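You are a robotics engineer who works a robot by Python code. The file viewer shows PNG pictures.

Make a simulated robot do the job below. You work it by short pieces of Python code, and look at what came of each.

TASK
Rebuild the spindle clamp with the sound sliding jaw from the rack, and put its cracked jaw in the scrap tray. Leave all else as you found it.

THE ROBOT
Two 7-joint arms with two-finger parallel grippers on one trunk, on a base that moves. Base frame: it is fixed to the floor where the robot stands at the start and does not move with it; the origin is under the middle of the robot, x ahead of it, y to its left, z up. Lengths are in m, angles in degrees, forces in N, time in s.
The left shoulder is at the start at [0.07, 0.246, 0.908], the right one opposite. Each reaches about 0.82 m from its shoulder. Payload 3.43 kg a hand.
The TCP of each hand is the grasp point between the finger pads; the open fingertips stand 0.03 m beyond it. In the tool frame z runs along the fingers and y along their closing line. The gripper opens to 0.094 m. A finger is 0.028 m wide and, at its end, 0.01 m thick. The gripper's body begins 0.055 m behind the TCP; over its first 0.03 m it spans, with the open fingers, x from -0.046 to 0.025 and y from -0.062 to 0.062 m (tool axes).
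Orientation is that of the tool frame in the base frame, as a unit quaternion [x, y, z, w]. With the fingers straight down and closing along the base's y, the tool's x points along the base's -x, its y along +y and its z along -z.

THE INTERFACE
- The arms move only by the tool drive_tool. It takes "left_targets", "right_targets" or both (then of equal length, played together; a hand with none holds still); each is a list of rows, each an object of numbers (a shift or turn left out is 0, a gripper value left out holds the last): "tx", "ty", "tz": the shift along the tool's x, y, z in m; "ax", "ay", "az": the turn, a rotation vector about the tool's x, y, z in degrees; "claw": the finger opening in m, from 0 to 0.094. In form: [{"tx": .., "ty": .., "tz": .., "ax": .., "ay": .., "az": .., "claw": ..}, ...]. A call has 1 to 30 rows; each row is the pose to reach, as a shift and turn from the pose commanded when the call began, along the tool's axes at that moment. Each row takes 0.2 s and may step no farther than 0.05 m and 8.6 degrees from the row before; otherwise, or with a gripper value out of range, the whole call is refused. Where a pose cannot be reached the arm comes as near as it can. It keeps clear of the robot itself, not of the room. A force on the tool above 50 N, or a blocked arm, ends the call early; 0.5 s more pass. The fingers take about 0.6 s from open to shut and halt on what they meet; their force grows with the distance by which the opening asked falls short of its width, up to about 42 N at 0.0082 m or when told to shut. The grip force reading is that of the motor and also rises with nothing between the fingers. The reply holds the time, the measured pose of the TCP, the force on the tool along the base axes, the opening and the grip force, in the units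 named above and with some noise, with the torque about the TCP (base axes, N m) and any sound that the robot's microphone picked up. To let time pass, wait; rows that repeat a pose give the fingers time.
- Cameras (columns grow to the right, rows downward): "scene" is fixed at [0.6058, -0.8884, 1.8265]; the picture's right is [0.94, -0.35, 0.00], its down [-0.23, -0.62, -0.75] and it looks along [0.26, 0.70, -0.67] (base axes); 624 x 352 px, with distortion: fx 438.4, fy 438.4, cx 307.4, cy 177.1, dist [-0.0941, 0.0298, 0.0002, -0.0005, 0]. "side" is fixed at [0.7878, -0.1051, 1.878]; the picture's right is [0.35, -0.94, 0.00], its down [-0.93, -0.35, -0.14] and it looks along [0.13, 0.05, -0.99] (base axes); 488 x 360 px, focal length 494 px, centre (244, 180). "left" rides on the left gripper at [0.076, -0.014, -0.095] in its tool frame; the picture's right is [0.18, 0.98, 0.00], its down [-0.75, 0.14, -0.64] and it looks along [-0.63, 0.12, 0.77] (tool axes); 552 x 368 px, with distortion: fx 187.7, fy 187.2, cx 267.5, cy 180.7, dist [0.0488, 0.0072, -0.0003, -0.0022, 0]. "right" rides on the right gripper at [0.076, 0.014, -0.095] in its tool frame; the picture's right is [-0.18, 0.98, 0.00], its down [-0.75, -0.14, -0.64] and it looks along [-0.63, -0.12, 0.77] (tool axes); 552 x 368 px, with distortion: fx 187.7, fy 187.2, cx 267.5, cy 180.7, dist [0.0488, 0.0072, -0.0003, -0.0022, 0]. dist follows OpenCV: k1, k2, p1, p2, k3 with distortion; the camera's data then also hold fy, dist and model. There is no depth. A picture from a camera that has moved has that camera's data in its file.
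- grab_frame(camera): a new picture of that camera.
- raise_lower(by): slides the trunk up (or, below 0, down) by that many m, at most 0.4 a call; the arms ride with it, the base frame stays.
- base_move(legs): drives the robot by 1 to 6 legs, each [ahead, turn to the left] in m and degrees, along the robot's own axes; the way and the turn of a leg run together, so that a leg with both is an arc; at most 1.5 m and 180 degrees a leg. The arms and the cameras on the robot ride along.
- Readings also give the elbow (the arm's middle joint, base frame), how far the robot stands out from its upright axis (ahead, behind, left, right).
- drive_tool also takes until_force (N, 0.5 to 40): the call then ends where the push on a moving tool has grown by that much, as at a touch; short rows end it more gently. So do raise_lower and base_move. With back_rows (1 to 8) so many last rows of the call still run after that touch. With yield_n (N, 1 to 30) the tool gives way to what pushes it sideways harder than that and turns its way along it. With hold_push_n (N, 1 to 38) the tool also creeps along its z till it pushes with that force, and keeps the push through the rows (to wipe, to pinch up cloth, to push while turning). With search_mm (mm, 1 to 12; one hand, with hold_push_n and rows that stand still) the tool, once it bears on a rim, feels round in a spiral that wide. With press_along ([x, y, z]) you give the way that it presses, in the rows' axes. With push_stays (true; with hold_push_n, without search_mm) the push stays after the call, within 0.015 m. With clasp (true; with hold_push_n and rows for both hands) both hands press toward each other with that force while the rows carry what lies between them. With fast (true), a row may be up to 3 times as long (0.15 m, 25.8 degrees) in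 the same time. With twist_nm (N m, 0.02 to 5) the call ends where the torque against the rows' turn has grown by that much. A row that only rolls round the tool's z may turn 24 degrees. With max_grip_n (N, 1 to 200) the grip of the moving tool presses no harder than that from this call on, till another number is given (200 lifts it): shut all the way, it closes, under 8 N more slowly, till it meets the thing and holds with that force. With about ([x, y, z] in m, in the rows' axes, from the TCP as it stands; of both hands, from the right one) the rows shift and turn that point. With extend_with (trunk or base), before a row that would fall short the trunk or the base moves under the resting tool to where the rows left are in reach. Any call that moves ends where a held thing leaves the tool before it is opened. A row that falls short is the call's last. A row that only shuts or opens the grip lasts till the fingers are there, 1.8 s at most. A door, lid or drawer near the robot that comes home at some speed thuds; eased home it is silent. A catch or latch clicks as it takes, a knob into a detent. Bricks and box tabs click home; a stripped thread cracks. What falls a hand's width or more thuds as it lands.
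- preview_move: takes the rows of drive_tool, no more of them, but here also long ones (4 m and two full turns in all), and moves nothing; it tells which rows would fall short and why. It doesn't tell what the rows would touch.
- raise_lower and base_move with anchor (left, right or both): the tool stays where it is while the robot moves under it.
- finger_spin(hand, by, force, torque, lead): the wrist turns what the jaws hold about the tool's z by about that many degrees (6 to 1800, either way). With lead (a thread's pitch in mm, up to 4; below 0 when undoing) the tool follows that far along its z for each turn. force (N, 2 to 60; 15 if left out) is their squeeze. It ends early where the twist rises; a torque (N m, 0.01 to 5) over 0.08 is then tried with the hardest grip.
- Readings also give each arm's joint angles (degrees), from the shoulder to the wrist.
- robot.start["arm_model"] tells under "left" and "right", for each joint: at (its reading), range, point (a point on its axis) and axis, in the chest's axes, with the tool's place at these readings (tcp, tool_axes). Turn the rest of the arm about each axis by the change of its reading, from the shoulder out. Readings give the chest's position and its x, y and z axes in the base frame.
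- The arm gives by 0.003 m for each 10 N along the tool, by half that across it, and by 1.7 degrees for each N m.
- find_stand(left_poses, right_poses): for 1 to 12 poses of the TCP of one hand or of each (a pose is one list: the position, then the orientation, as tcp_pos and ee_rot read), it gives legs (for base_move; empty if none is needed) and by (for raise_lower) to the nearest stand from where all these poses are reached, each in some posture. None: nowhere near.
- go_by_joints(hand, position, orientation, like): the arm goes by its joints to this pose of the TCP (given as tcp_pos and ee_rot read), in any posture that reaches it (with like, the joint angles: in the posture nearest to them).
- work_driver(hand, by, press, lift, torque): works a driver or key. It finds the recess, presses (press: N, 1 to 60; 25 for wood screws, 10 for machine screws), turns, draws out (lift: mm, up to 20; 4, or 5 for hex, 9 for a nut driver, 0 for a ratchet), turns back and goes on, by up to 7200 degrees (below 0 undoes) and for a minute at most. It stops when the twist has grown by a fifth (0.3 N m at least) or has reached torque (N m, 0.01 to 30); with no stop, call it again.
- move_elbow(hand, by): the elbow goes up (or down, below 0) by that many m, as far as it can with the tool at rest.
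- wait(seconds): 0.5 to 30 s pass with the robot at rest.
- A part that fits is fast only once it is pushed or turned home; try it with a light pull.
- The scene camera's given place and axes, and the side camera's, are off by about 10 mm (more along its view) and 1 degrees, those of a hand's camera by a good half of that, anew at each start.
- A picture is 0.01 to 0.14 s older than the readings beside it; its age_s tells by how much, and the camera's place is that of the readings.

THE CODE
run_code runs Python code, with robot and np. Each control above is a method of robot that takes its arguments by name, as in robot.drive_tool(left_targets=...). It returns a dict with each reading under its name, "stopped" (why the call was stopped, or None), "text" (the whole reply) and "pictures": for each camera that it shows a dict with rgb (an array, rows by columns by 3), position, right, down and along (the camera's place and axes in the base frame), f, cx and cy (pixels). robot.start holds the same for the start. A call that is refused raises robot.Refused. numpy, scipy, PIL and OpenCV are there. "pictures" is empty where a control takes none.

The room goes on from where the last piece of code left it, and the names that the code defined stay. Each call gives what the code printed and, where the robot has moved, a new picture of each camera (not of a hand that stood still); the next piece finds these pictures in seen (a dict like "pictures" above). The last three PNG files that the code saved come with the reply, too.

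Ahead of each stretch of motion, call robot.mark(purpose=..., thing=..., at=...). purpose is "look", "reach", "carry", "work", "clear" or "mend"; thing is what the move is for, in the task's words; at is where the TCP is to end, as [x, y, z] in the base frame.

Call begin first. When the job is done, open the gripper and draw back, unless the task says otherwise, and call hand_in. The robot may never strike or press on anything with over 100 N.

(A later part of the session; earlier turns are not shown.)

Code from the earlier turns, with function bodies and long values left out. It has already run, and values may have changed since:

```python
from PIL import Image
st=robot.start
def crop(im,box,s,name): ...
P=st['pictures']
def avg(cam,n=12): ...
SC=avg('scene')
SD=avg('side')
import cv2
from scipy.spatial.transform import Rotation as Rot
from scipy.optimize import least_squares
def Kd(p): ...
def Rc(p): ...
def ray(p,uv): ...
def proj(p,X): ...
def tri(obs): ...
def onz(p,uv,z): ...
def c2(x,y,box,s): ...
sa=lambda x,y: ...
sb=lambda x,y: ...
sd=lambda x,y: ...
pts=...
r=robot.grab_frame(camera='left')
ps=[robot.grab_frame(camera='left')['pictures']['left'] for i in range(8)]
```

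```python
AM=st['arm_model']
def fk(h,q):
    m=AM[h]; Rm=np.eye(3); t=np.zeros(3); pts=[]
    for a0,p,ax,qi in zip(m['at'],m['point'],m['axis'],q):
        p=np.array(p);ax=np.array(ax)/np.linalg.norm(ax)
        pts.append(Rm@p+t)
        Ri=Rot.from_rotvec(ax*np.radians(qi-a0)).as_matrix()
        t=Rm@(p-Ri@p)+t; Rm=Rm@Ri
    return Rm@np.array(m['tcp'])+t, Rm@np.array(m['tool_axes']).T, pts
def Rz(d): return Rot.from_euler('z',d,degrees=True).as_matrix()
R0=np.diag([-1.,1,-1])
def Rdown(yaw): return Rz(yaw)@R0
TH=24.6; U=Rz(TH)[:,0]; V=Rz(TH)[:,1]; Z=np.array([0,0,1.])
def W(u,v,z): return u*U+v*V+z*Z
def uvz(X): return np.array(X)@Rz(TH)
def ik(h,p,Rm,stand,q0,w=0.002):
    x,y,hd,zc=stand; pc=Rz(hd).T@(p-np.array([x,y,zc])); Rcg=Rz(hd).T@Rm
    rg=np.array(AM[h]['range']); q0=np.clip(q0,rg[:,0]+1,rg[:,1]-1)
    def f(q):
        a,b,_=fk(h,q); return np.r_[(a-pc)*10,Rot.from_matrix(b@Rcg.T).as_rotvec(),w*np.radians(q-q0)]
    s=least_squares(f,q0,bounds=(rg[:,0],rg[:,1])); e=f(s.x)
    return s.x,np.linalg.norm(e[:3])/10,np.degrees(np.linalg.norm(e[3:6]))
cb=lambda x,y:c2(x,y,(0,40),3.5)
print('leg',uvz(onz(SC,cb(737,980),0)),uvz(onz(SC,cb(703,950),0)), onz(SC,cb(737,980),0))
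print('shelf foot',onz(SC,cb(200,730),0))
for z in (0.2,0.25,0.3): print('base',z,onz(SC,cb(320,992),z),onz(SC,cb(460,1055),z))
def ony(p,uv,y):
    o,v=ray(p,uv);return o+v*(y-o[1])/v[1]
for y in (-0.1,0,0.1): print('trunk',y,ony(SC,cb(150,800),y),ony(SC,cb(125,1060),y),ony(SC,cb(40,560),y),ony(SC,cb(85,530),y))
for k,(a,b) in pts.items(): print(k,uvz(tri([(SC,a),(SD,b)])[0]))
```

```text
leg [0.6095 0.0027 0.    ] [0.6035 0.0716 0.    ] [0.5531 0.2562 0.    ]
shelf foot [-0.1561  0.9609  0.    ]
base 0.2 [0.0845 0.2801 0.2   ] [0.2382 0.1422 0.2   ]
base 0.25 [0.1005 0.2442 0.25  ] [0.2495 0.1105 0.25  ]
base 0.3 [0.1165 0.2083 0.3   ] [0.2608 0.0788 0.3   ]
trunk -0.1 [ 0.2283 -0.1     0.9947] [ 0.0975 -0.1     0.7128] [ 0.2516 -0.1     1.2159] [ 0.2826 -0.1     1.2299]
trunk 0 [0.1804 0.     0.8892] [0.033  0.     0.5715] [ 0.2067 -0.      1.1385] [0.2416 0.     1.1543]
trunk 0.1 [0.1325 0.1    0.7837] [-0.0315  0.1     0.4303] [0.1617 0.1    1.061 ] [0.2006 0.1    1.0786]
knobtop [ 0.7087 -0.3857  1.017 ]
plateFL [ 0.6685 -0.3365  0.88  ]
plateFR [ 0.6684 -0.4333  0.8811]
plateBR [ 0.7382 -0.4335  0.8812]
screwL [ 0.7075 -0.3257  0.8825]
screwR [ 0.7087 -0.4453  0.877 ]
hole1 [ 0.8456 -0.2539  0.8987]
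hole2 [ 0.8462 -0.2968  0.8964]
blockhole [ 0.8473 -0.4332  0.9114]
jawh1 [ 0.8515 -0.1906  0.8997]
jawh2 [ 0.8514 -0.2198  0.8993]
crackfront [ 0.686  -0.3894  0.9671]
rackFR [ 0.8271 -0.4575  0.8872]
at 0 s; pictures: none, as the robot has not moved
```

```python
rng=np.random.default_rng(0)
def chain(h,poses,stand,q0):
    out=[];q=np.array(q0,float)
    for nm,p,Rm in poses:
        q,e,a=ik(h,p,Rm,stand,q); out.append((nm,q.round(0),round(e,4),round(a,1)))
    return out
def mk(u,v,hd,zc):
    p=W(u,v,0);return (p[0],p[1],hd,zc)
for S in [mk(0.32,-0.38,12,1.16),mk(0.32,-0.38,12,1.24),mk(0.32,-0.36,TH,1.2)]:
    print('stand',np.array(S))
    for yw in (TH-90,TH+90):
        Lp=[('mid',W(.75,-.2,1.15),Rdown(TH+(yw-TH)/2)),('clamp',W(.70,-.386,.985),Rdown(yw)),('above',W(.70,-.386,1.07),Rdown(yw)),('rack',W(.843,-.205,.915),Rdown(yw)),('tray',W(1.04,-.195,.92),Rdown(yw))]
        for o in chain('left',Lp,S,AM['left']['at']): print(' L',round(yw),o)
    for yw in (TH-90,TH,TH+90):
        Rp=[('mid',W(.70,-.45,1.2),Rdown(TH+(yw-TH)/2)),('knob',W(.709,-.386,1.035),Rdown(yw)),('above',W(.709,-.386,1.1),Rdown(yw)),('block',W(.847,-.433,.96),Rdown(yw)),('park',W(.70,-.60,1.08),Rdown(yw))]
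        for o in chain('right',Rp,S,AM['right']['at']): print(' R',round(yw),o)
```

```text
d [ 0.4491 -0.2123 12.      1.16  ]
 L -65 ('mid', array([ 170.,  -23.,  -23.,  112.,   57., -100.,  -32.]), np.float64(0.0122), np.float64(13.3))
 L -65 ('clamp', array([170., -22.,  24., 124.,  37., -46., -56.]), np.float64(0.0), np.float64(0.0))
 L -65 ('above', array([170.,   3.,  32., 121.,   7., -61., -23.]), np.float64(0.0), np.float64(0.0))
 L -65 ('rack', array([143.,  19.,   5., 110., -20., -42., -48.]), np.float64(0.0), np.float64(0.0))
 L -65 ('tray', array([108.,  17.,  17.,  44.,  -2., -79., -56.]), np.float64(0.0), np.float64(0.0))
 L 115 ('mid', array([ 170.,  -23.,  -23.,  112.,   57., -100.,   58.]), np.float64(0.0122), np.float64(13.3))
 L 115 ('clamp', array([170., -22.,  24., 124.,  37., -46., 123.]), np.float64(0.0), np.float64(0.0))
 L 115 ('above', array([170.,   3.,  32., 121.,   7., -61., 157.]), np.float64(0.0), np.float64(0.0))
 L 115 ('rack', array([142.,  19.,   5., 110., -20., -42., 132.]), np.float64(0.0), np.float64(0.0))
 L 115 ('tray', array([108.,  17.,  17.,  44.,  -2., -79., 124.]), np.float64(0.0), np.float64(0.0))
 R -65 ('mid', array([ 139.,   16.,   76.,   94.,  102.,  109., -111.]), np.float64(0.0), np.float64(0.0))
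 R -65 ('knob', array([123.,   4.,  71.,  98.,  97.,  86., -44.]), np.float64(0.0), np.float64(0.0))
 R -65 ('above', array([129.,   5.,  75.,  94., 100.,  94., -51.]), np.float64(0.0), np.float64(0.0))
 R -65 ('block', array([108.,  -3.,  62.,  68.,  94.,  86., -66.]), np.float64(0.0), np.float64(0.0))
 R -65 ('park', array([135.,  41.,  60., 116.,  92.,  95., -68.]), np.float64(0.0), np.float64(0.0))
 R 25 ('mid', array([ 137.,   16.,   79.,   94.,   99.,  111., -155.]), np.float64(0.0), np.float64(0.0))
 R 25 ('knob', array([ 119.,    5.,   75.,   98.,   92.,   90., -134.]), np.float64(0.0), np.float64(0.0))
 R 25 ('above', array([ 125.,    6.,   78.,   94.,   95.,   98., -140.]), np.float64(0.0), np.float64(0.0))
 R 25 ('block', array([ 106.,   -1.,   66.,   68.,   89.,   89., -156.]), np.float64(0.0), np.float64(0.0))
 R 25 ('park', array([ 131.,   43.,   65.,  116.,   88.,   99., -158.]), np.float64(0.0), np.float64(0.0))
 R 115 ('mid', array([ 131.,   24.,   87.,  105.,   90.,  101., -172.]), np.float64(0.009), np.float64(19.3))
 R 115 ('knob', array([ 144.,    4.,   60.,  120.,   90.,   46., -172.]), np.float64(0.0116), np.float64(30.2))
 R 115 ('above', array([ 146.,   11.,   67.,  121.,   90.,   53., -172.]), np.float64(0.0144), np.float64(36.5))
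 R 115 ('block', array([ 138.,  -12.,   36.,  102.,   90.,   20., -172.]), np.float64(0.0116), np.float64(34.5))
 R 115 ('park', array([ 170.,   22.,   29.,  143.,   75.,   32., -172.]), np.float64(0.0263), np.float64(40.4))
stand [ 0.4491 -0.2123 12.      1.24  ]
 L -65 ('mid', array([170.,  56.,  21., 129., -31., -91.,  39.]), np.float64(0.0), np.float64(0.0))
 L -65 ('clamp', array([124.,  22.,  47., 123., -58., -60.,  21.]), np.float64(0.0), np.float64(0.0))
 L -65 ('above', array([134.,  28.,  53., 124., -42., -71.,  18.]), np.float64(0.0), np.float64(0.0))
 L -65 ('rack', array([115.,  50.,  36., 106., -65., -62., -15.]), np.float64(0.0), np.float64(0.0))
 L -65 ('tray', array([ 88.,  24.,  57.,  35., -38., -82., -48.]), np.float64(0.0), np.float64(0.0))
 L 115 ('mid', array([170., -23., -16., 124.,  50., -73.,  47.]), np.float64(0.0058), np.float64(5.8))
 L 115 ('clamp', array([154., -23.,  23., 123.,  28., -30., 122.]), np.float64(0.0), np.float64(0.0))
 L 115 ('above', array([169., -18.,  25., 124.,  29., -46., 129.]), np.float64(0.0), np.float64(0.0))
 L 115 ('rack', array([129.,   4.,  -4., 106.,   9., -27., 102.]), np.float64(0.0), np.float64(0.0))
 L 115 ('tray', array([ 96.,   9.,   0.,  35.,  18., -73., 115.]), np.float64(0.0), np.float64(0.0))
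 R -65 ('mid', array([ 130.,   18.,   76.,  103.,   97.,   99., -100.]), np.float64(0.0), np.float64(0.0))
 R -65 ('knob', array([111.,   4.,  70.,  99.,  86.,  82., -38.]), np.float64(0.0), np.float64(0.0))
 R -65 ('above', array([117.,   5.,  74.,  99.,  90.,  89., -43.]), np.float64(0.0), np.float64(0.0))
 R -65 ('block', array([ 97.,  -3.,  63.,  65.,  86.,  81., -63.]), np.float64(0.0), np.float64(0.0))
 R -65 ('park', array([123.,  42.,  61., 119.,  82.,  88., -60.]), np.float64(0.0), np.float64(0.0))
 R 25 ('mid', array([ 128.,   18.,   77.,  103.,   95.,  100., -145.]), np.float64(0.0), np.float64(0.0))
 R 25 ('knob', array([ 110.,    4.,   70.,   99.,   85.,   83., -128.]), np.float64(0.0), np.float64(0.0))
 R 25 ('above', array([ 117.,    5.,   75.,   99.,   89.,   90., -133.]), np.float64(0.0), np.float64(0.0))
 R 25 ('block', array([  97.,   -3.,   64.,   65.,   85.,   82., -153.]), np.float64(0.0), np.float64(0.0))
 R 25 ('park', array([ 122.,   43.,   62.,  119.,   82.,   89., -150.]), np.float64(0.0), np.float64(0.0))
 R 115 ('mid', array([ 128.,   22.,   80.,  110.,   90.,   93., -172.]), np.float64(0.0057), np.float64(12.5))
 R 115 ('knob', array([ 138.,   -6.,   53.,  117.,   90.,   38., -172.]), np.float64(0.0085), np.float64(23.3))
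 R 115 ('above', array([ 143.,    2.,   59.,  120.,   90.,   44., -172.]), np.float64(0.011), np.float64(28.8))
 R 115 ('block', array([ 127.,  -18.,   30.,   95.,   90.,   17., -172.]), np.float64(0.0099), np.float64(29.6))
 R 115 ('park', array([166., -23.,  10., 119.,  41., -52., -93.]), np.float64(0.0), np.float64(0.0))
stand [ 0.4408 -0.1941 24.6     1.2   ]
 L -65 ('mid', array([170.,   9.,  19., 113.,   7., -71.,  -1.]), np.float64(0.0), np.float64(0.0))
 L -65 ('clamp', array([145., -12.,  41., 109., -10., -46., -20.]), np.float64(0.0), np.float64(0.0))
 L -65 ('above', array([154.,  -5.,  45., 108.,  -3., -60., -18.]), np.float64(0.0), np.float64(0.0))
 L -65 ('rack', array([125.,   9.,  22.,  94., -24., -47., -42.]), np.float64(0.0), np.float64(0.0))
 L -65 ('tray', array([ 87.,  -4.,  27.,  11.,  -5., -82., -57.]), np.float64(0.0079), np.float64(8.2))
 L 115 ('mid', array([170.,   8.,  19., 113.,   8., -71.,  88.]), np.float64(0.0), np.float64(0.0))
 L 115 ('clamp', array([154., -23.,  35., 109.,  14., -43., 140.]), np.float64(0.0), np.float64(0.0))
 L 115 ('above', array([163., -16.,  38., 108.,  18., -58., 145.]), np.float64(0.0), np.float64(0.0))
 L 115 ('rack', array([129.,  -3.,  12.,  93.,  -2., -42., 121.]), np.float64(0.0), np.float64(0.0))
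 L 115 ('tray', array([ 87.,  -6.,   6.,  11.,  17., -81., 121.]), np.float64(0.0079), np.float64(8.2))
 R -65 ('mid', array([ 140.,   36.,   71.,  113.,   97.,  106., -100.]), np.float64(0.0), np.float64(0.0))
 R -65 ('knob', array([119.,  24.,  68., 115.,  86.,  85., -32.]), np.float64(0.0), np.float64(0.0))
 R -65 ('above', array([125.,  25.,  72., 112.,  91.,  93., -39.]), np.float64(0.0), np.float64(0.0))
 R -65 ('block', array([106.,  21.,  61.,  88.,  84.,  81., -54.]), np.float64(0.0), np.float64(0.0))
 R -65 ('park', array([134.,  68.,  57., 130.,  74., 105., -66.]), np.float64(0.0), np.float64(0.0))
 R 25 ('mid', array([ 138.,   37.,   73.,  113.,   95.,  107., -144.]), np.float64(0.0), np.float64(0.0))
 R 25 ('knob', array([ 118.,   24.,   69.,  115.,   85.,   86., -123.]), np.float64(0.0), np.float64(0.0))
 R 25 ('above', array([ 124.,   26.,   73.,  112.,   90.,   93., -129.]), np.float64(0.0), np.float64(0.0))
 R 25 ('block', array([ 106.,   22.,   61.,   88.,   83.,   81., -144.]), np.float64(0.0), np.float64(0.0))
 R 25 ('park', array([ 132.,   69.,   59.,  130.,   73.,  106., -156.]), np.float64(0.0), np.float64(0.0))
 R 115 ('mid', array([ 135.,   40.,   78.,  119.,   90.,  103., -172.]), np.float64(0.0067), np.float64(12.8))
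 R 115 ('knob', array([ 145.,   13.,   48.,  130.,   90.,   46., -172.]), np.float64(0.0093), np.float64(22.5))
 R 115 ('above', array([ 150.,   21.,   55.,  131.,   90.,   55., -172.]), np.float64(0.0128), np.float64(29.2))
 R 115 ('block', array([ 137.,   -2.,   24.,  111.,   90.,   18., -172.]), np.float64(0.0092), np.float64(26.9))
 R 115 ('park', array([ 170.,   16.,   17.,  144.,   84.,   41., -172.]), np.float64(0.0397), np.float64(37.0))
at 0 s; pictures: none, as the robot has not moved
```

```python
def sim_legs(legs):
    x=y=h=0
    for L,a in legs:
        ar=np.radians(a); c=L if abs(ar)<1e-6 else L*2*np.sin(ar/2)/ar
        x+=c*np.cos(h+ar/2);y+=c*np.sin(h+ar/2);h+=ar
    return np.array([x,y,np.degrees(h)])
S=mk(0.305,-0.37,14,1.21)
mkl=lambda p:[[0.07,p[0]],[p[1],0],[0.10,14-p[0]]]
s=least_squares(lambda p:sim_legs(mkl(p))[:2]-np.array(S[:2]),[-30,0.3]); legs=[[round(float(a),3),round(float(b),1)] for a,b in mkl(s.x)]
print(legs,sim_legs(legs),S)
robot.mark(purpose='reach',thing='spindle clamp',at=[0.853,-0.188,1.353])
r=robot.raise_lower(by=0.30); print(r['stopped'])
r=robot.base_move(legs=legs); print(r['text']); LAST=r
```

```text
[[0.07, -32.9], [0.321, 0.0], [0.1, 46.9]] [ 0.4316 -0.2099 14.    ] (np.float64(0.4313409063957044), np.float64(-0.209451718707993), 14, 1.21)
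None
t: 10.2
left_tcp_pos: [0.8286, 0.2108, 1.3211]
left_ee_rot: [-0.131, 0.991, 0.0, 0.001]
left_wrist_force: [-1.4, 0.4, 0.4]
left_moment: [0.0, 0.03, -0.01]
left_grip_width: 0.0942
left_grasp_force: 0.2
left_joint angles: [168.1, 4.7, -2.9, 78.0, 31.2, -109.2, 31.3]
left_elbow: [0.5139, 0.1003, 1.4837]
right_tcp_pos: [0.8513, -0.1734, 1.3532]
right_ee_rot: [-0.131, 0.991, 0.0, -0.001]
right_wrist_force: [-0.5, 0.4, 0.1]
right_moment: [0.0, -0.01, 0.02]
right_grip_width: 0.0941
right_grasp_force: 0.1
right_joint angles: [149.3, 23.0, 69.6, 82.0, 94.2, 131.2, -172.2]
right_elbow: [0.7303, -0.4678, 1.4406]
trunk travel left (down, up): [-0.786, 0.054]
robot x, y, heading: [0.4335, -0.1989, 15.0]
stands out: [0.55, 0.272, 0.357, 0.411]
chest position: [0.4305, -0.2025, 1.2069]
chest axes: [[0.9659, 0.2588, 0.0], [-0.2588, 0.9659, 0.0006], [0.0002, -0.0006, 1.0]]
at 10 s; pictures: scene, right, left, side
```

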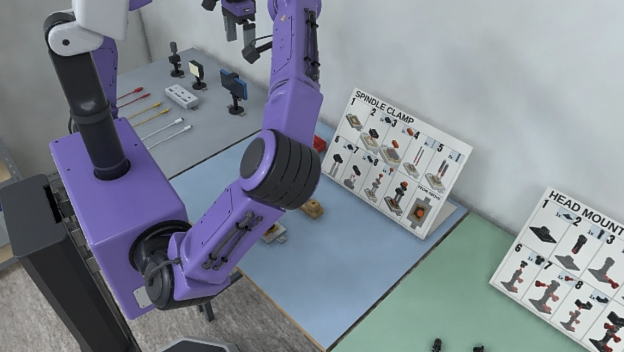

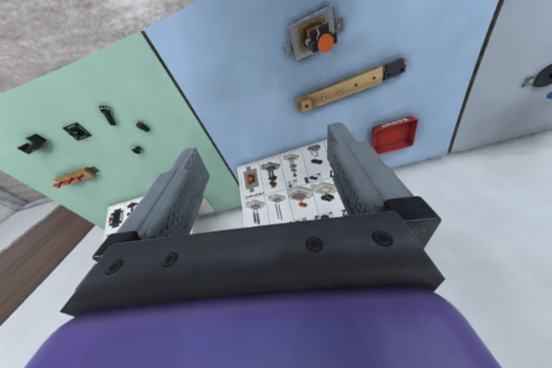

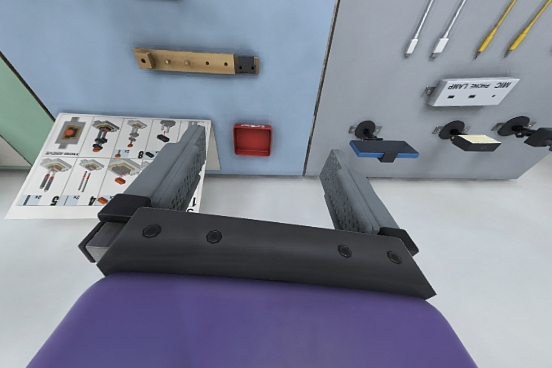

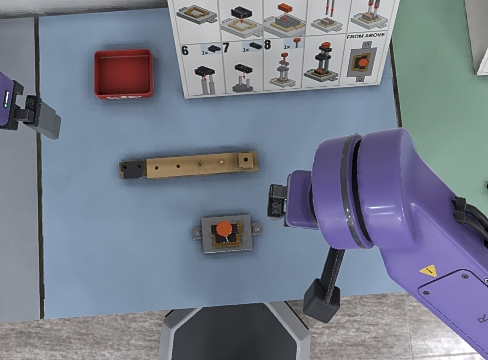

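```python
VW={}
def snap(name,h,r=None,n=6):
    q=avg(h,n); q.pop('ims'); r=r or LAST
    q['hand']=h; q['tcp']=np.array(r[h+'_tcp_pos']); q['quat']=np.array(r[h+'_ee_rot']); q['q']=np.array(r[h+'_joint angles']); q['chest']=np.array(r['chest position']); q['cax']=np.array(r['chest axes'])
    VW[name]=q; return q
for nm,h in (('R1','right'),('L1','left')):
    q=snap(nm,h); Rt=Rot.from_quat(q['quat']).as_matrix()
    print(nm,q['position'],Rt.T@(q['position']-q['tcp']),Rc(q)@Rt)
    a,b,_=fk(h,q['q']); print(' fk',q['chest']+q['cax'].T@a,q['tcp'])
print({k:LAST[k] for k in ('right_tcp_pos','right_ee_rot')})
crop(VW['R1']['rgb'],(275,0,425,160),7,'a.png')
crop(VW['L1']['rgb'],(125,35,285,165),7,'b.png')
crop(VW['L1']['rgb'],(0,105,215,225),6,'c.png')
```

```text
R1 [ 0.7757 -0.1804  1.4491] [ 0.075   0.0129 -0.0957] [[-0.187   0.9824  0.0001]
 [-0.7509 -0.1428 -0.6447]
 [-0.6334 -0.1205  0.7644]]
 fk [ 0.853  -0.1735  1.3551] [ 0.8513 -0.1734  1.3532]
L1 [0.7606 0.1759 1.4148] [ 0.0745 -0.0161 -0.0938] [[ 0.184   0.983   0.0001]
 [-0.7547  0.1414 -0.6405]
 [-0.6296  0.1178  0.7679]]
 fk [0.8295 0.2103 1.3221] [0.8286 0.2108 1.3211]
{'right_tcp_pos': [0.8513, -0.1734, 1.3532], 'right_ee_rot': [-0.131, 0.991, 0.0, -0.001]}
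at 10 s; pictures: a.png, b.png, c.png
```

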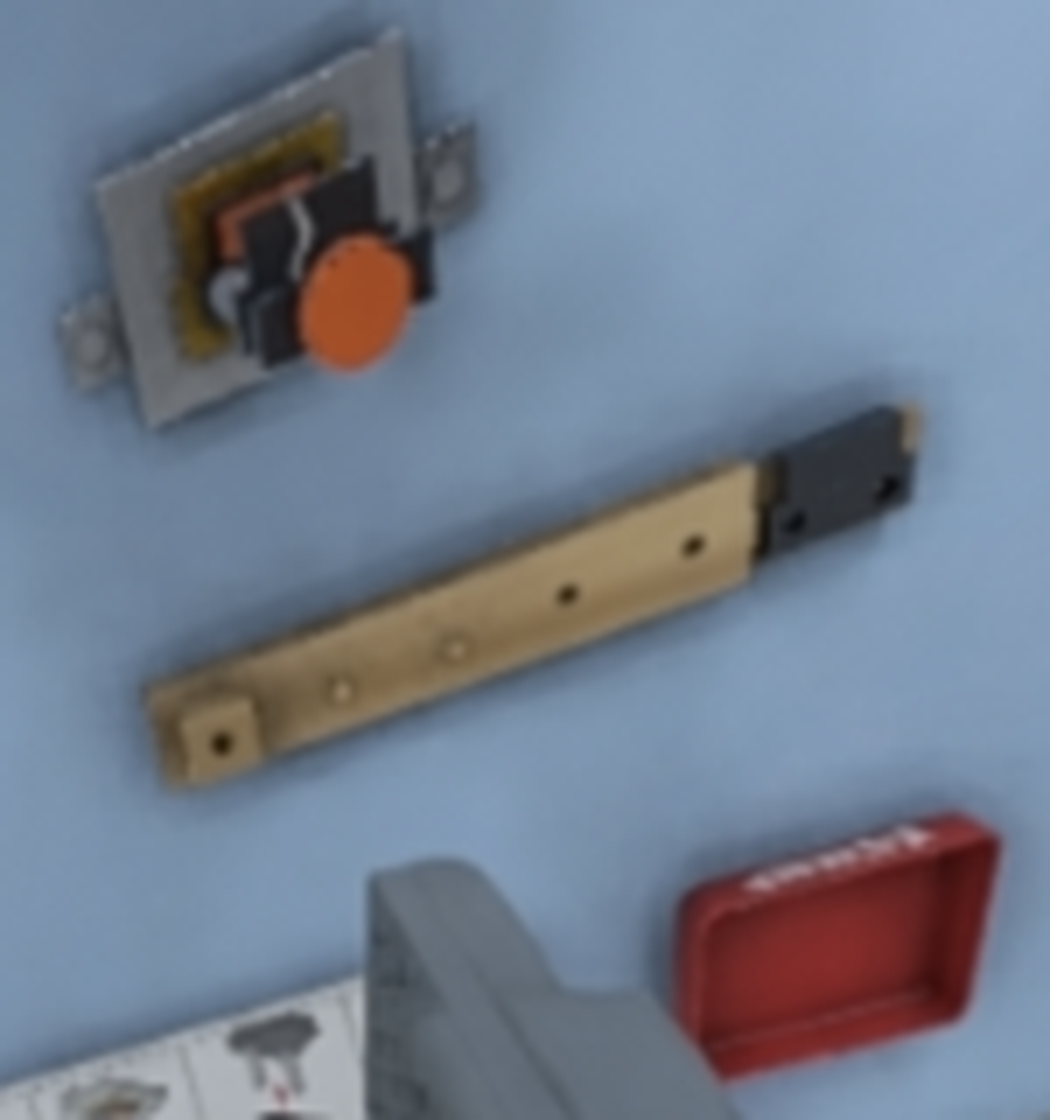

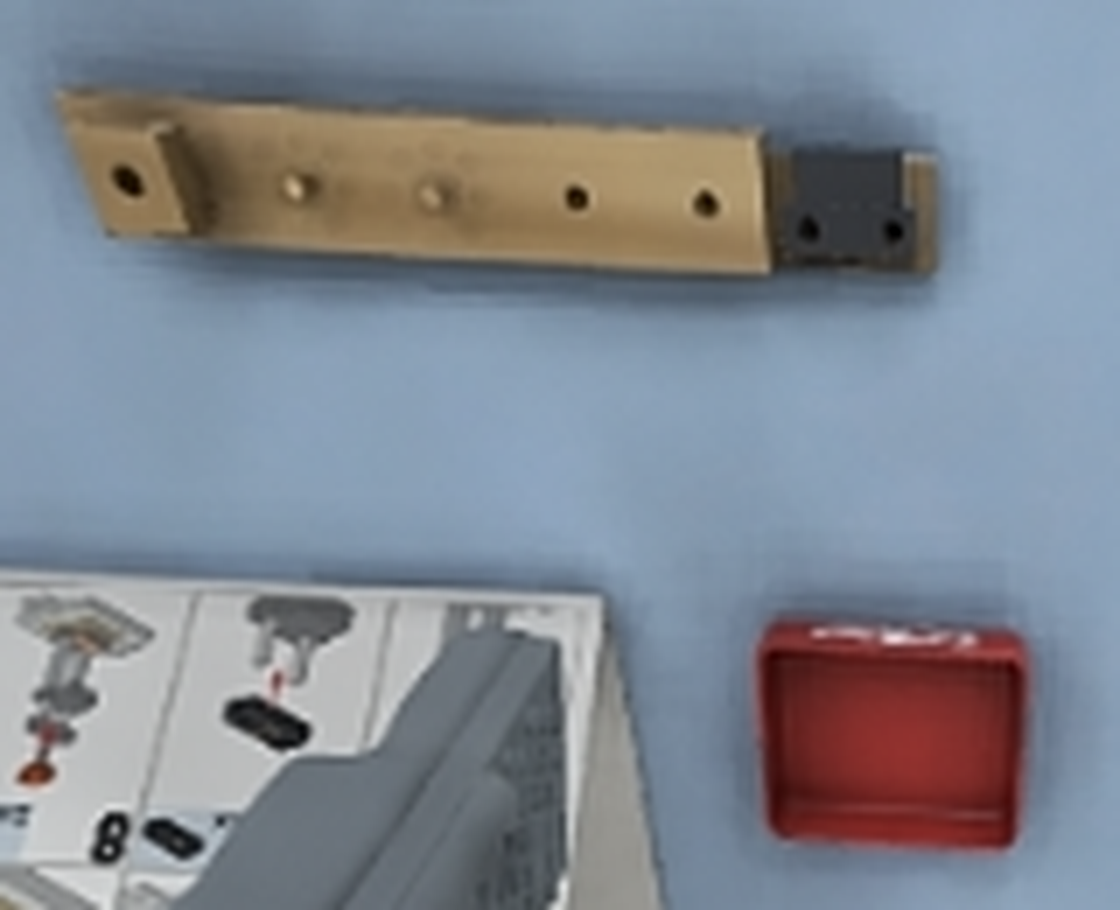

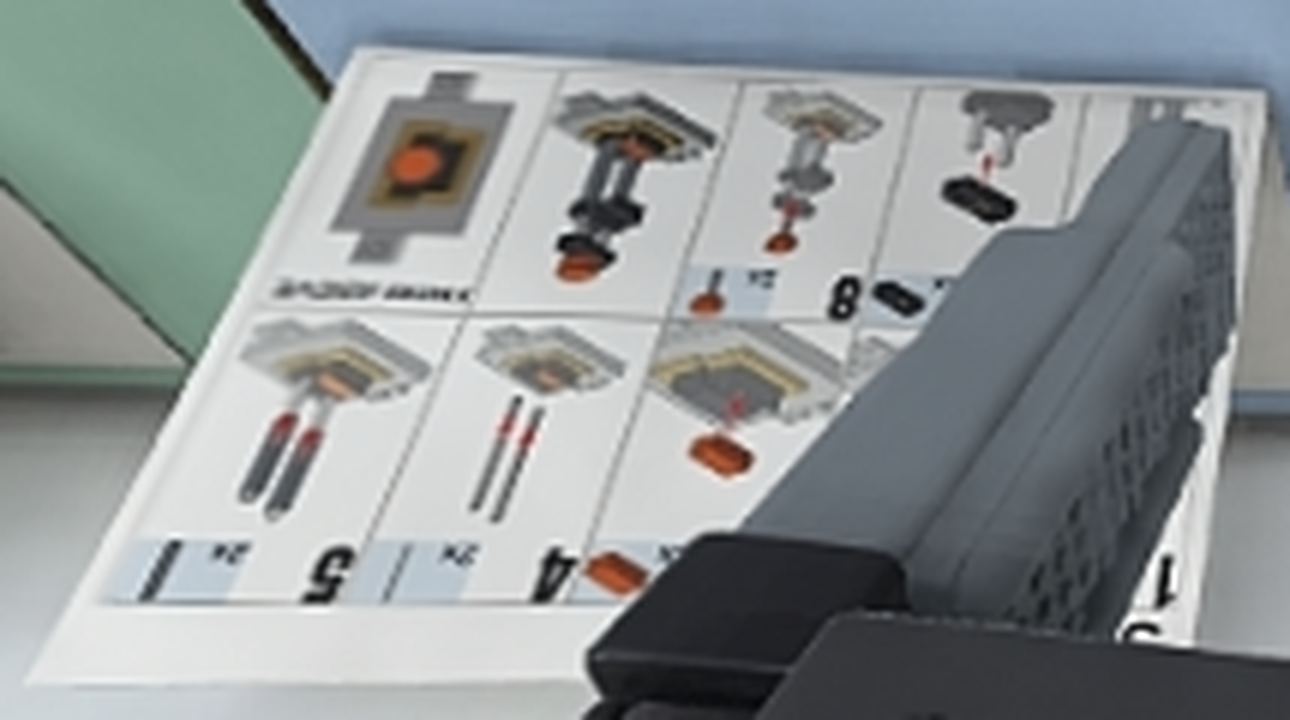

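```python
VW['SC']=dict(SC,hand=None); VW['SD']=dict(SD,hand=None); VW['L0']=dict(P['left'],hand='left')
OBS={}
def ob(view,box,s,d):
    for k,(x,y) in d.items(): OBS[(view,k)]=c2(x,y,box,s)
for k,(a,b) in pts.items():
    if k not in('rackFR',): OBS[('SC',k)]=a; OBS[('SD',k)]=b
ob('SD',(110,140),8,{'plateBL':(737,624),'peg2':(891,177),'rackFL':(299,304),'rackBL':(293,152)})
ob('R1',(275,0),7,{'knobtop':(355,308),'plateFL':(398,30),'plateFR':(97,187),'plateBR':(148,428),'screwL':(450,178),'screwR':(94,345),'hole1':(693,545),'hole2':(568,594),'blockhole':(222,743),'jawh1':(888,489),'jawh2':(795,523),'peg2':(342,690),'crackfront':(293,200),'rackFL':(754,460),'rackBL':(750,578)})
ob('L1',(125,35),7,{'hole1':(706,203),'hole2':(577,198),'blockhole':(127,181),'jawh1':(893,231),'jawh2':(809,229),'peg2':(294,188),'rackFL':(760,133),'rackBL':(769,273)})
ob('L0',(0,180),8,{'plateFL':(537,179),'plateFR':(142,250),'blockhole':(703,717)})
OBS[('SC','boardFL')]=sb(630,360);OBS[('SD','boardFL')]=c2(88,592,(170,0),6);OBS[('L1','boardFL')]=c2(603,597,(125,35),7)
OBS[('SD','boardFR')]=c2(1257,507,(170,0),6);OBS[('L1','boardFR')]=c2(358,47,(0,105),6);OBS[('SC','boardFR')]=c2(648,960,(315,80),6)
MOUNT={}
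def nomcam(h):
    s=1 if h=='right' else -1
    al=np.array([-0.6315,-0.119*s,0.7662]);rt=np.array([-0.1852*s,0.9827,0]);al/=np.linalg.norm(al);rt-=al*(al@rt);rt/=np.linalg.norm(rt)
    return np.array([0.076,0.0143*s,-0.095]),np.array([rt,np.cross(al,rt),al])
def adj(p,dm,dv):
    q=dict(p); Rm=Rc(p); pos=np.array(p['position'],float)
    u_,_,vt=np.linalg.svd(Rm); Rm=u_@vt
    pos=pos+Rm.T@(dm[:3]+dv[:3]); Rm=Rot.from_rotvec(dm[3:]+dv[3:]).as_matrix()@Rm
    q['position']=pos;q['right'],q['down'],q['along']=Rm; return q
PT={};CAM={}
def BA(sig=0.4,extra=None,verbose=True):
    views=sorted({v for v,k in OBS}); names=[k for k in sorted({k for v,k in OBS}) if sum(1 for v,kk in OBS if kk==k)>1]
    X0=np.array([tri([(CAM.get(v,VW[v]),OBS[(v,kk)]) for v,kk in OBS if kk==k])[0] for k in names])
    nv=len(views)
    def un(x): return {'left':x[:6],'right':x[6:12],None:np.zeros(6)},x[12:12+6*nv].reshape(nv,6),x[12+6*nv:].reshape(-1,3)
    idx={v:[(names.index(k),OBS[(vv,k)]) for vv,k in OBS if vv==v and k in names] for v in views}
    def f(x,det=False):
        M,D,X=un(x); res=[];dd={}
        for i,v in enumerate(views):
            c=adj(VW[v],M[VW[v]['hand']],D[i]); 
            if idx[v]:
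                e=proj(c,X[[j for j,_ in idx[v]]])-np.array([o for _,o in idx[v]]); res.append(e.ravel()/sig); dd[v]={names[j]:ee.round(1).tolist() for (j,_),ee in zip(idx[v],e) if np.linalg.norm(ee)>0.7}
            res.append(D[i]/(np.array([.01,.01,.015,.015,.015,.015]) if VW[v]['hand'] is None else np.array([VW[v].get('sp',.001)]*3+[VW[v].get('sr',.003)]*3)))
        for h in('left','right'): res.append(M[h]/np.array([.004,.004,.005,.009,.009,.009]))
        if extra: res.append(extra(M,dict(zip(names,X))))
        return dd if det else np.concatenate(res)
    s=least_squares(f,np.r_[np.zeros(12+6*nv),X0.ravel()],loss='soft_l1',f_scale=2,x_scale=0.001)
    M,D,X=un(s.x); MOUNT.update(M); PT.update(dict(zip(names,X)))
    for i,v in enumerate(views): CAM[v]=adj(VW[v],M[VW[v]['hand']],D[i])
    sd_=np.sqrt(np.diag(np.linalg.inv(s.jac.T@s.jac))); sM,sD,sX=un(sd_)
    if verbose:
        print('cost',s.cost,f(s.x,True))
        for h in('left','right'): print(h,M[h],sM[h])
        for k,x,e in zip(names,X,sX): print(k,uvz(x),e)
BA()
```

```text
cost 12.943760109666798 {'L0': {}, 'L1': {}, 'R1': {}, 'SC': {}, 'SD': {'boardFL': [0.7, -0.2]}}
left [-0.0002 -0.0003 -0.0026  0.0034  0.0029  0.0058] [0.0032 0.0034 0.0041 0.0056 0.0062 0.0053]
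right [ 0.0017 -0.0001  0.0014  0.0059  0.0001 -0.0019] [0.0034 0.0033 0.0038 0.0064 0.0059 0.0056]
blockhole [ 0.8473 -0.4455  0.8935] [0.0043 0.0043 0.0049]
boardFL [ 0.9963 -0.3275  0.8546] [0.0046 0.0045 0.0062]
boardFR [ 0.9933 -0.7439  0.8594] [0.0055 0.0053 0.0061]
crackfront [ 0.6844 -0.399   0.9488] [0.0039 0.004  0.0049]
hole1 [ 0.8477 -0.2613  0.8745] [0.0041 0.0042 0.0056]
hole2 [ 0.848  -0.3057  0.874 ] [0.0041 0.0042 0.0054]
jawh1 [ 0.8542 -0.1964  0.8746] [0.0041 0.0042 0.0059]
jawh2 [ 0.8542 -0.2262  0.874 ] [0.0041 0.0042 0.0058]
knobtop [ 0.7072 -0.3954  0.9994] [0.0037 0.0039 0.0048]
peg2 [ 0.8472 -0.3956  0.8859] [0.0043 0.0042 0.0054]
plateBR [ 0.7371 -0.4454  0.8634] [0.0043 0.0043 0.0053]
plateFL [ 0.6668 -0.3459  0.8604] [0.0041 0.0042 0.0046]
plateFR [ 0.6667 -0.4444  0.8611] [0.0042 0.0044 0.0049]
rackBL [ 0.8676 -0.2415  0.8744] [0.0041 0.0042 0.006 ]
rackFL [ 0.8277 -0.2405  0.8716] [0.0041 0.0041 0.0059]
screwL [ 0.7072 -0.3344  0.8607] [0.0041 0.0043 0.0055]
screwR [ 0.7071 -0.4572  0.8593] [0.0043 0.0044 0.0053]
at 10 s; pictures: none, as the robot has not moved
```

```python
from scipy.spatial.transform import Slerp
C={h:[np.array(LAST[h+'_tcp_pos']),Rot.from_quat(LAST[h+'_ee_rot']).as_matrix(),0.094] for h in('left','right')}
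for h,nm in(('right','R1'),('left','L1')):
    C[h][0]=(C[h][0]+VW[nm]['position']-C[h][1]@nomcam(h)[0])/2
def row(h,p,Rm,cl=None):
    p0,Rr,_=C[h]; t=Rr.T@(p-p0); a=Rot.from_matrix(Rr.T@Rm).as_rotvec(degrees=True)
    d=dict(tx=float(t[0]),ty=float(t[1]),tz=float(t[2]),ax=float(a[0]),ay=float(a[1]),az=float(a[2]))
    if cl is not None: d['claw']=float(cl)
    return d
def path(h,way,Rm=None,claw=None,n=None,v=0.035,rr=(0,1),cr=(0,1),blend=0.04):
    p0,Ra,c0=C[h]; Rm=Ra if Rm is None else Rm
    Pn=[p0]+[np.array(w,float) for w in way]; poly=[Pn[0]]
    for i in range(1,len(Pn)-1):
        a,b,c=Pn[i-1],Pn[i],Pn[i+1]; la,lc=np.linalg.norm(a-b),np.linalg.norm(c-b)
        A=b+(a-b)/la*min(blend,la/2); B=b+(c-b)/lc*min(blend,lc/2)
        poly+=[(1-t)**2*A+2*t*(1-t)*b+t*t*B for t in np.linspace(0,1,12)]
    poly=np.array(poly+[Pn[-1]]); L=np.r_[0,np.cumsum(np.linalg.norm(np.diff(poly,axis=0),axis=1)+1e-9)]
    ang=np.degrees(Rot.from_matrix(Ra.T@Rm).magnitude())
    if n is None: n=int(max(2,np.ceil(L[-1]/v*1.25),np.ceil(ang/(rr[1]-rr[0])/7.5*1.3)))
    tt=np.arange(1,n+1)/n; ss=0.5*tt+0.5*(3*tt**2-2*tt**3)
    sl=Slerp([0,1],Rot.from_matrix([Ra,Rm])); out=[]
    for s_ in ss:
        p=np.array([np.interp(s_*L[-1],L,poly[:,k]) for k in range(3)])
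        f=np.clip((s_-rr[0])/(rr[1]-rr[0]),0,1); g=np.clip((s_-cr[0])/(cr[1]-cr[0]),0,1)
        out.append((p,sl(f).as_matrix(),None if claw is None else c0+(claw-c0)*g))
    return out
def show(r,hs):
    for h in hs:
        p=np.array(r[h+'_tcp_pos']);Rm=Rot.from_quat(r[h+'_ee_rot']).as_matrix()
        print(h,'t',r['t'],'stop',r['stopped'],'uvz',uvz(p),'d',uvz(p-C[h][0])*1000,'rot',uvz(Rot.from_matrix(Rm@C[h][1].T).as_rotvec(degrees=True)).round(2),'F',uvz(r[h+'_wrist_force']).round(1),'M',uvz(r[h+'_moment']).round(2),'w',r[h+'_grip_width'],r[h+'_grasp_force'],'q',r[h+'_joint angles'])
    ex=[l for l in r['text'].split('\n') if not l.startswith(('left_','right_','t:','trunk travel','robot x','stands out','chest axes'))]
    print(ex)
LOG=[]
def go(left=None,right=None,pre=False,**kw):
    global LAST
    a={};hs=[]
    for h,pl in(('left',left),('right',right)):
        if pl: a[h+'_targets']=[row(h,*x) for x in pl]; hs.append(h)
    if pre: print(robot.preview_move(**a)['text']); return
    r=robot.drive_tool(**a,**kw); LAST=r
    for h,pl in(('left',left),('right',right)):
        if pl:
            cl=[x[2] for x in pl if x[2] is not None]
            C[h]=[pl[-1][0].copy(),pl[-1][1].copy(),cl[-1] if cl else C[h][2]]
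    show(r,hs); LOG.append((r['t'],{h:(C[h][0].copy(),C[h][1].copy()) for h in C},{k:v for k,v in r.items() if k!='pictures'})); return r
tgt=W(0.707,-0.3955,1.085)
pl=path('right',[W(0.707,-0.3955,1.17),tgt],Rdown(TH),claw=0.056,blend=0.08)
go(right=pl,pre=True)
robot.mark(purpose='reach',thing='spindle',at=tgt.tolist())
r=go(right=pl); q=snap('R2','right')
crop(q['rgb'],(170,0,400,200),5,'a.png')
```

```text
every row is in reach
right t 13.1 stop None uvz [ 0.71   -0.3945  1.0862] d [3.0321 1.023  1.2   ] rot [-0.22  0.05 -0.11] F [ 0.2  0.2 -0.2] M [-0.02  0.01  0.02] w 0.0558 0.0 q [120.2, 12.7, 72.8, 101.5, 90.8, 90.6, -135.5]
["right joints allow a turn about the tool's z of: [310.0, -30.0]", 'chest position: [0.4304, -0.2022, 1.2063]']
at 13 s; pictures: scene, right, side, a.png
```

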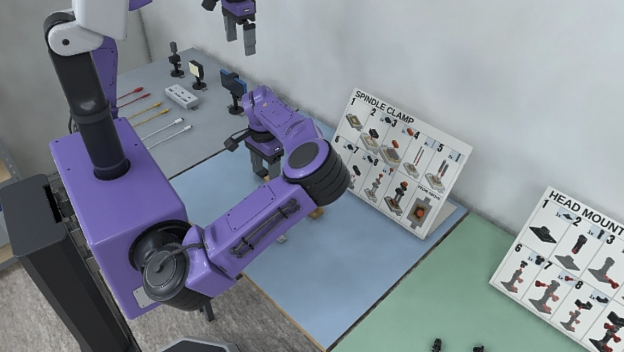

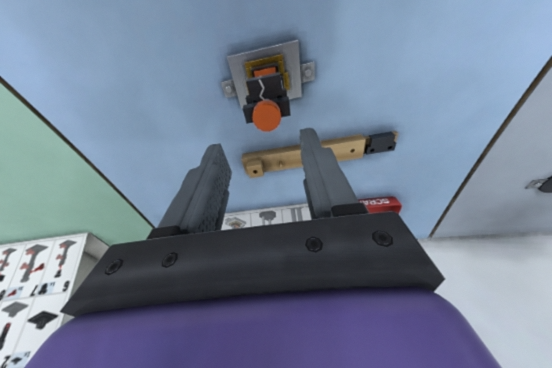

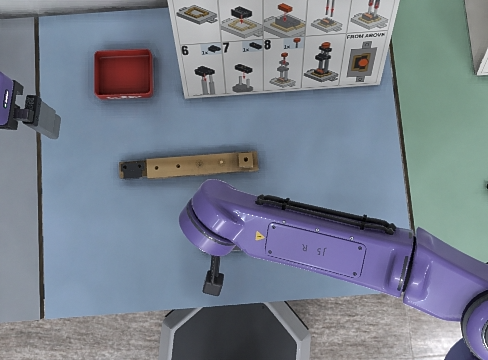

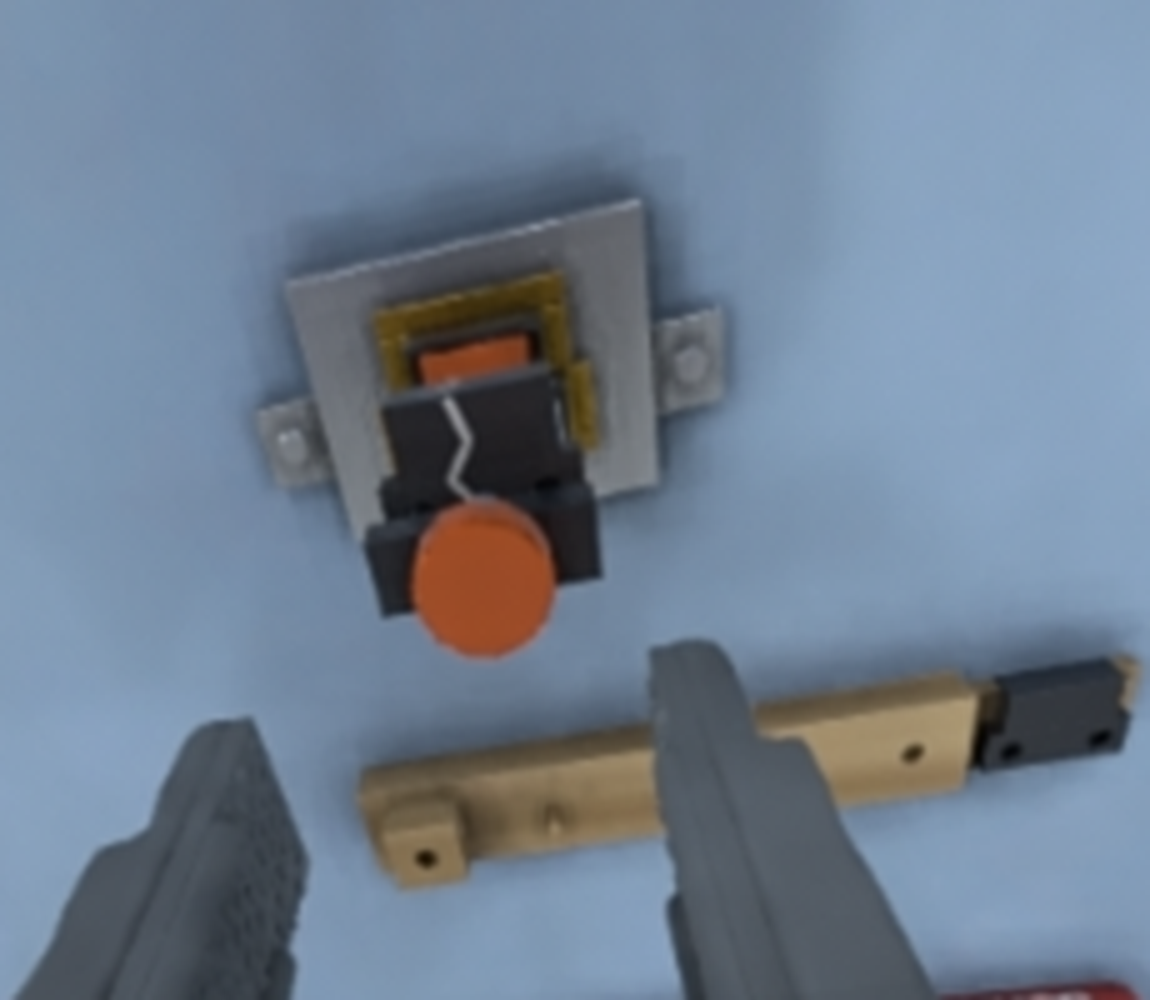

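```python
def multi(items,name,cols=None):
    ims=[Image.fromarray(im).crop(box) for im,box,s in items]
    ims=[i.resize((i.width*s,i.height*s),Image.BICUBIC) for i,(_,_,s) in zip(ims,items)]
    cols=cols or len(ims); w=max(i.width for i in ims);h=max(i.height for i in ims)
    o=Image.new('RGB',(w*cols,h*((len(ims)+cols-1)//cols)))
    for k,i in enumerate(ims): o.paste(i,(w*(k%cols),h*(k//cols)))
    o.save(name)
def gam(im,g=0.6): return (255*(im/255.)**g).astype(np.uint8)
a=VW['R1']['rgb'];b=VW['R2']['rgb']
multi([(a,(165,140,225,200),10),(a,(310,115,370,175),10),(b,(190,135,250,195),10),(b,(285,120,345,180),10)],'a.png',2)
crop(gam(b),(215,35,325,140),11,'b.png')
crop(gam(b),(235,120,405,185),8,'c.png')
def blob(im,uv,rad=4,dark=True):
    g=im.astype(float).mean(2); x,y=uv
    for _ in range(6):
        x0,y0=int(round(x)),int(round(y)); ys,xs=np.mgrid[y0-rad-1:y0+rad+2,x0-rad-1:x0+rad+2]; w=g[ys,xs]; d=np.hypot(xs-x,ys-y)
        bg=np.median(w[(d>rad-0.5)&(d<rad+1)]); v=(bg-w) if dark else (w-bg); v=np.clip(v-0.2*v[d<rad].max(),0,None)*(d<rad)
        x,y=(v*xs).sum()/v.sum(),(v*ys).sum()/v.sum()
    return np.array([x,y])
for uv in[(114,267),(170,260),(314,244),(383,239)]: print(blob(b,uv,12))
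Rt=Rot.from_quat(VW['R2']['quat']).as_matrix(); print(uvz(VW['R2']['position']-Rt@nomcam('right')[0]))
```

```text
[115.2558 265.8561]
[170.4193 258.294 ]
[313.7701 244.022 ]
[381.9345 238.2415]
[ 0.7084 -0.3959  1.0845]
at 13 s; pictures: a.png, b.png, c.png
```

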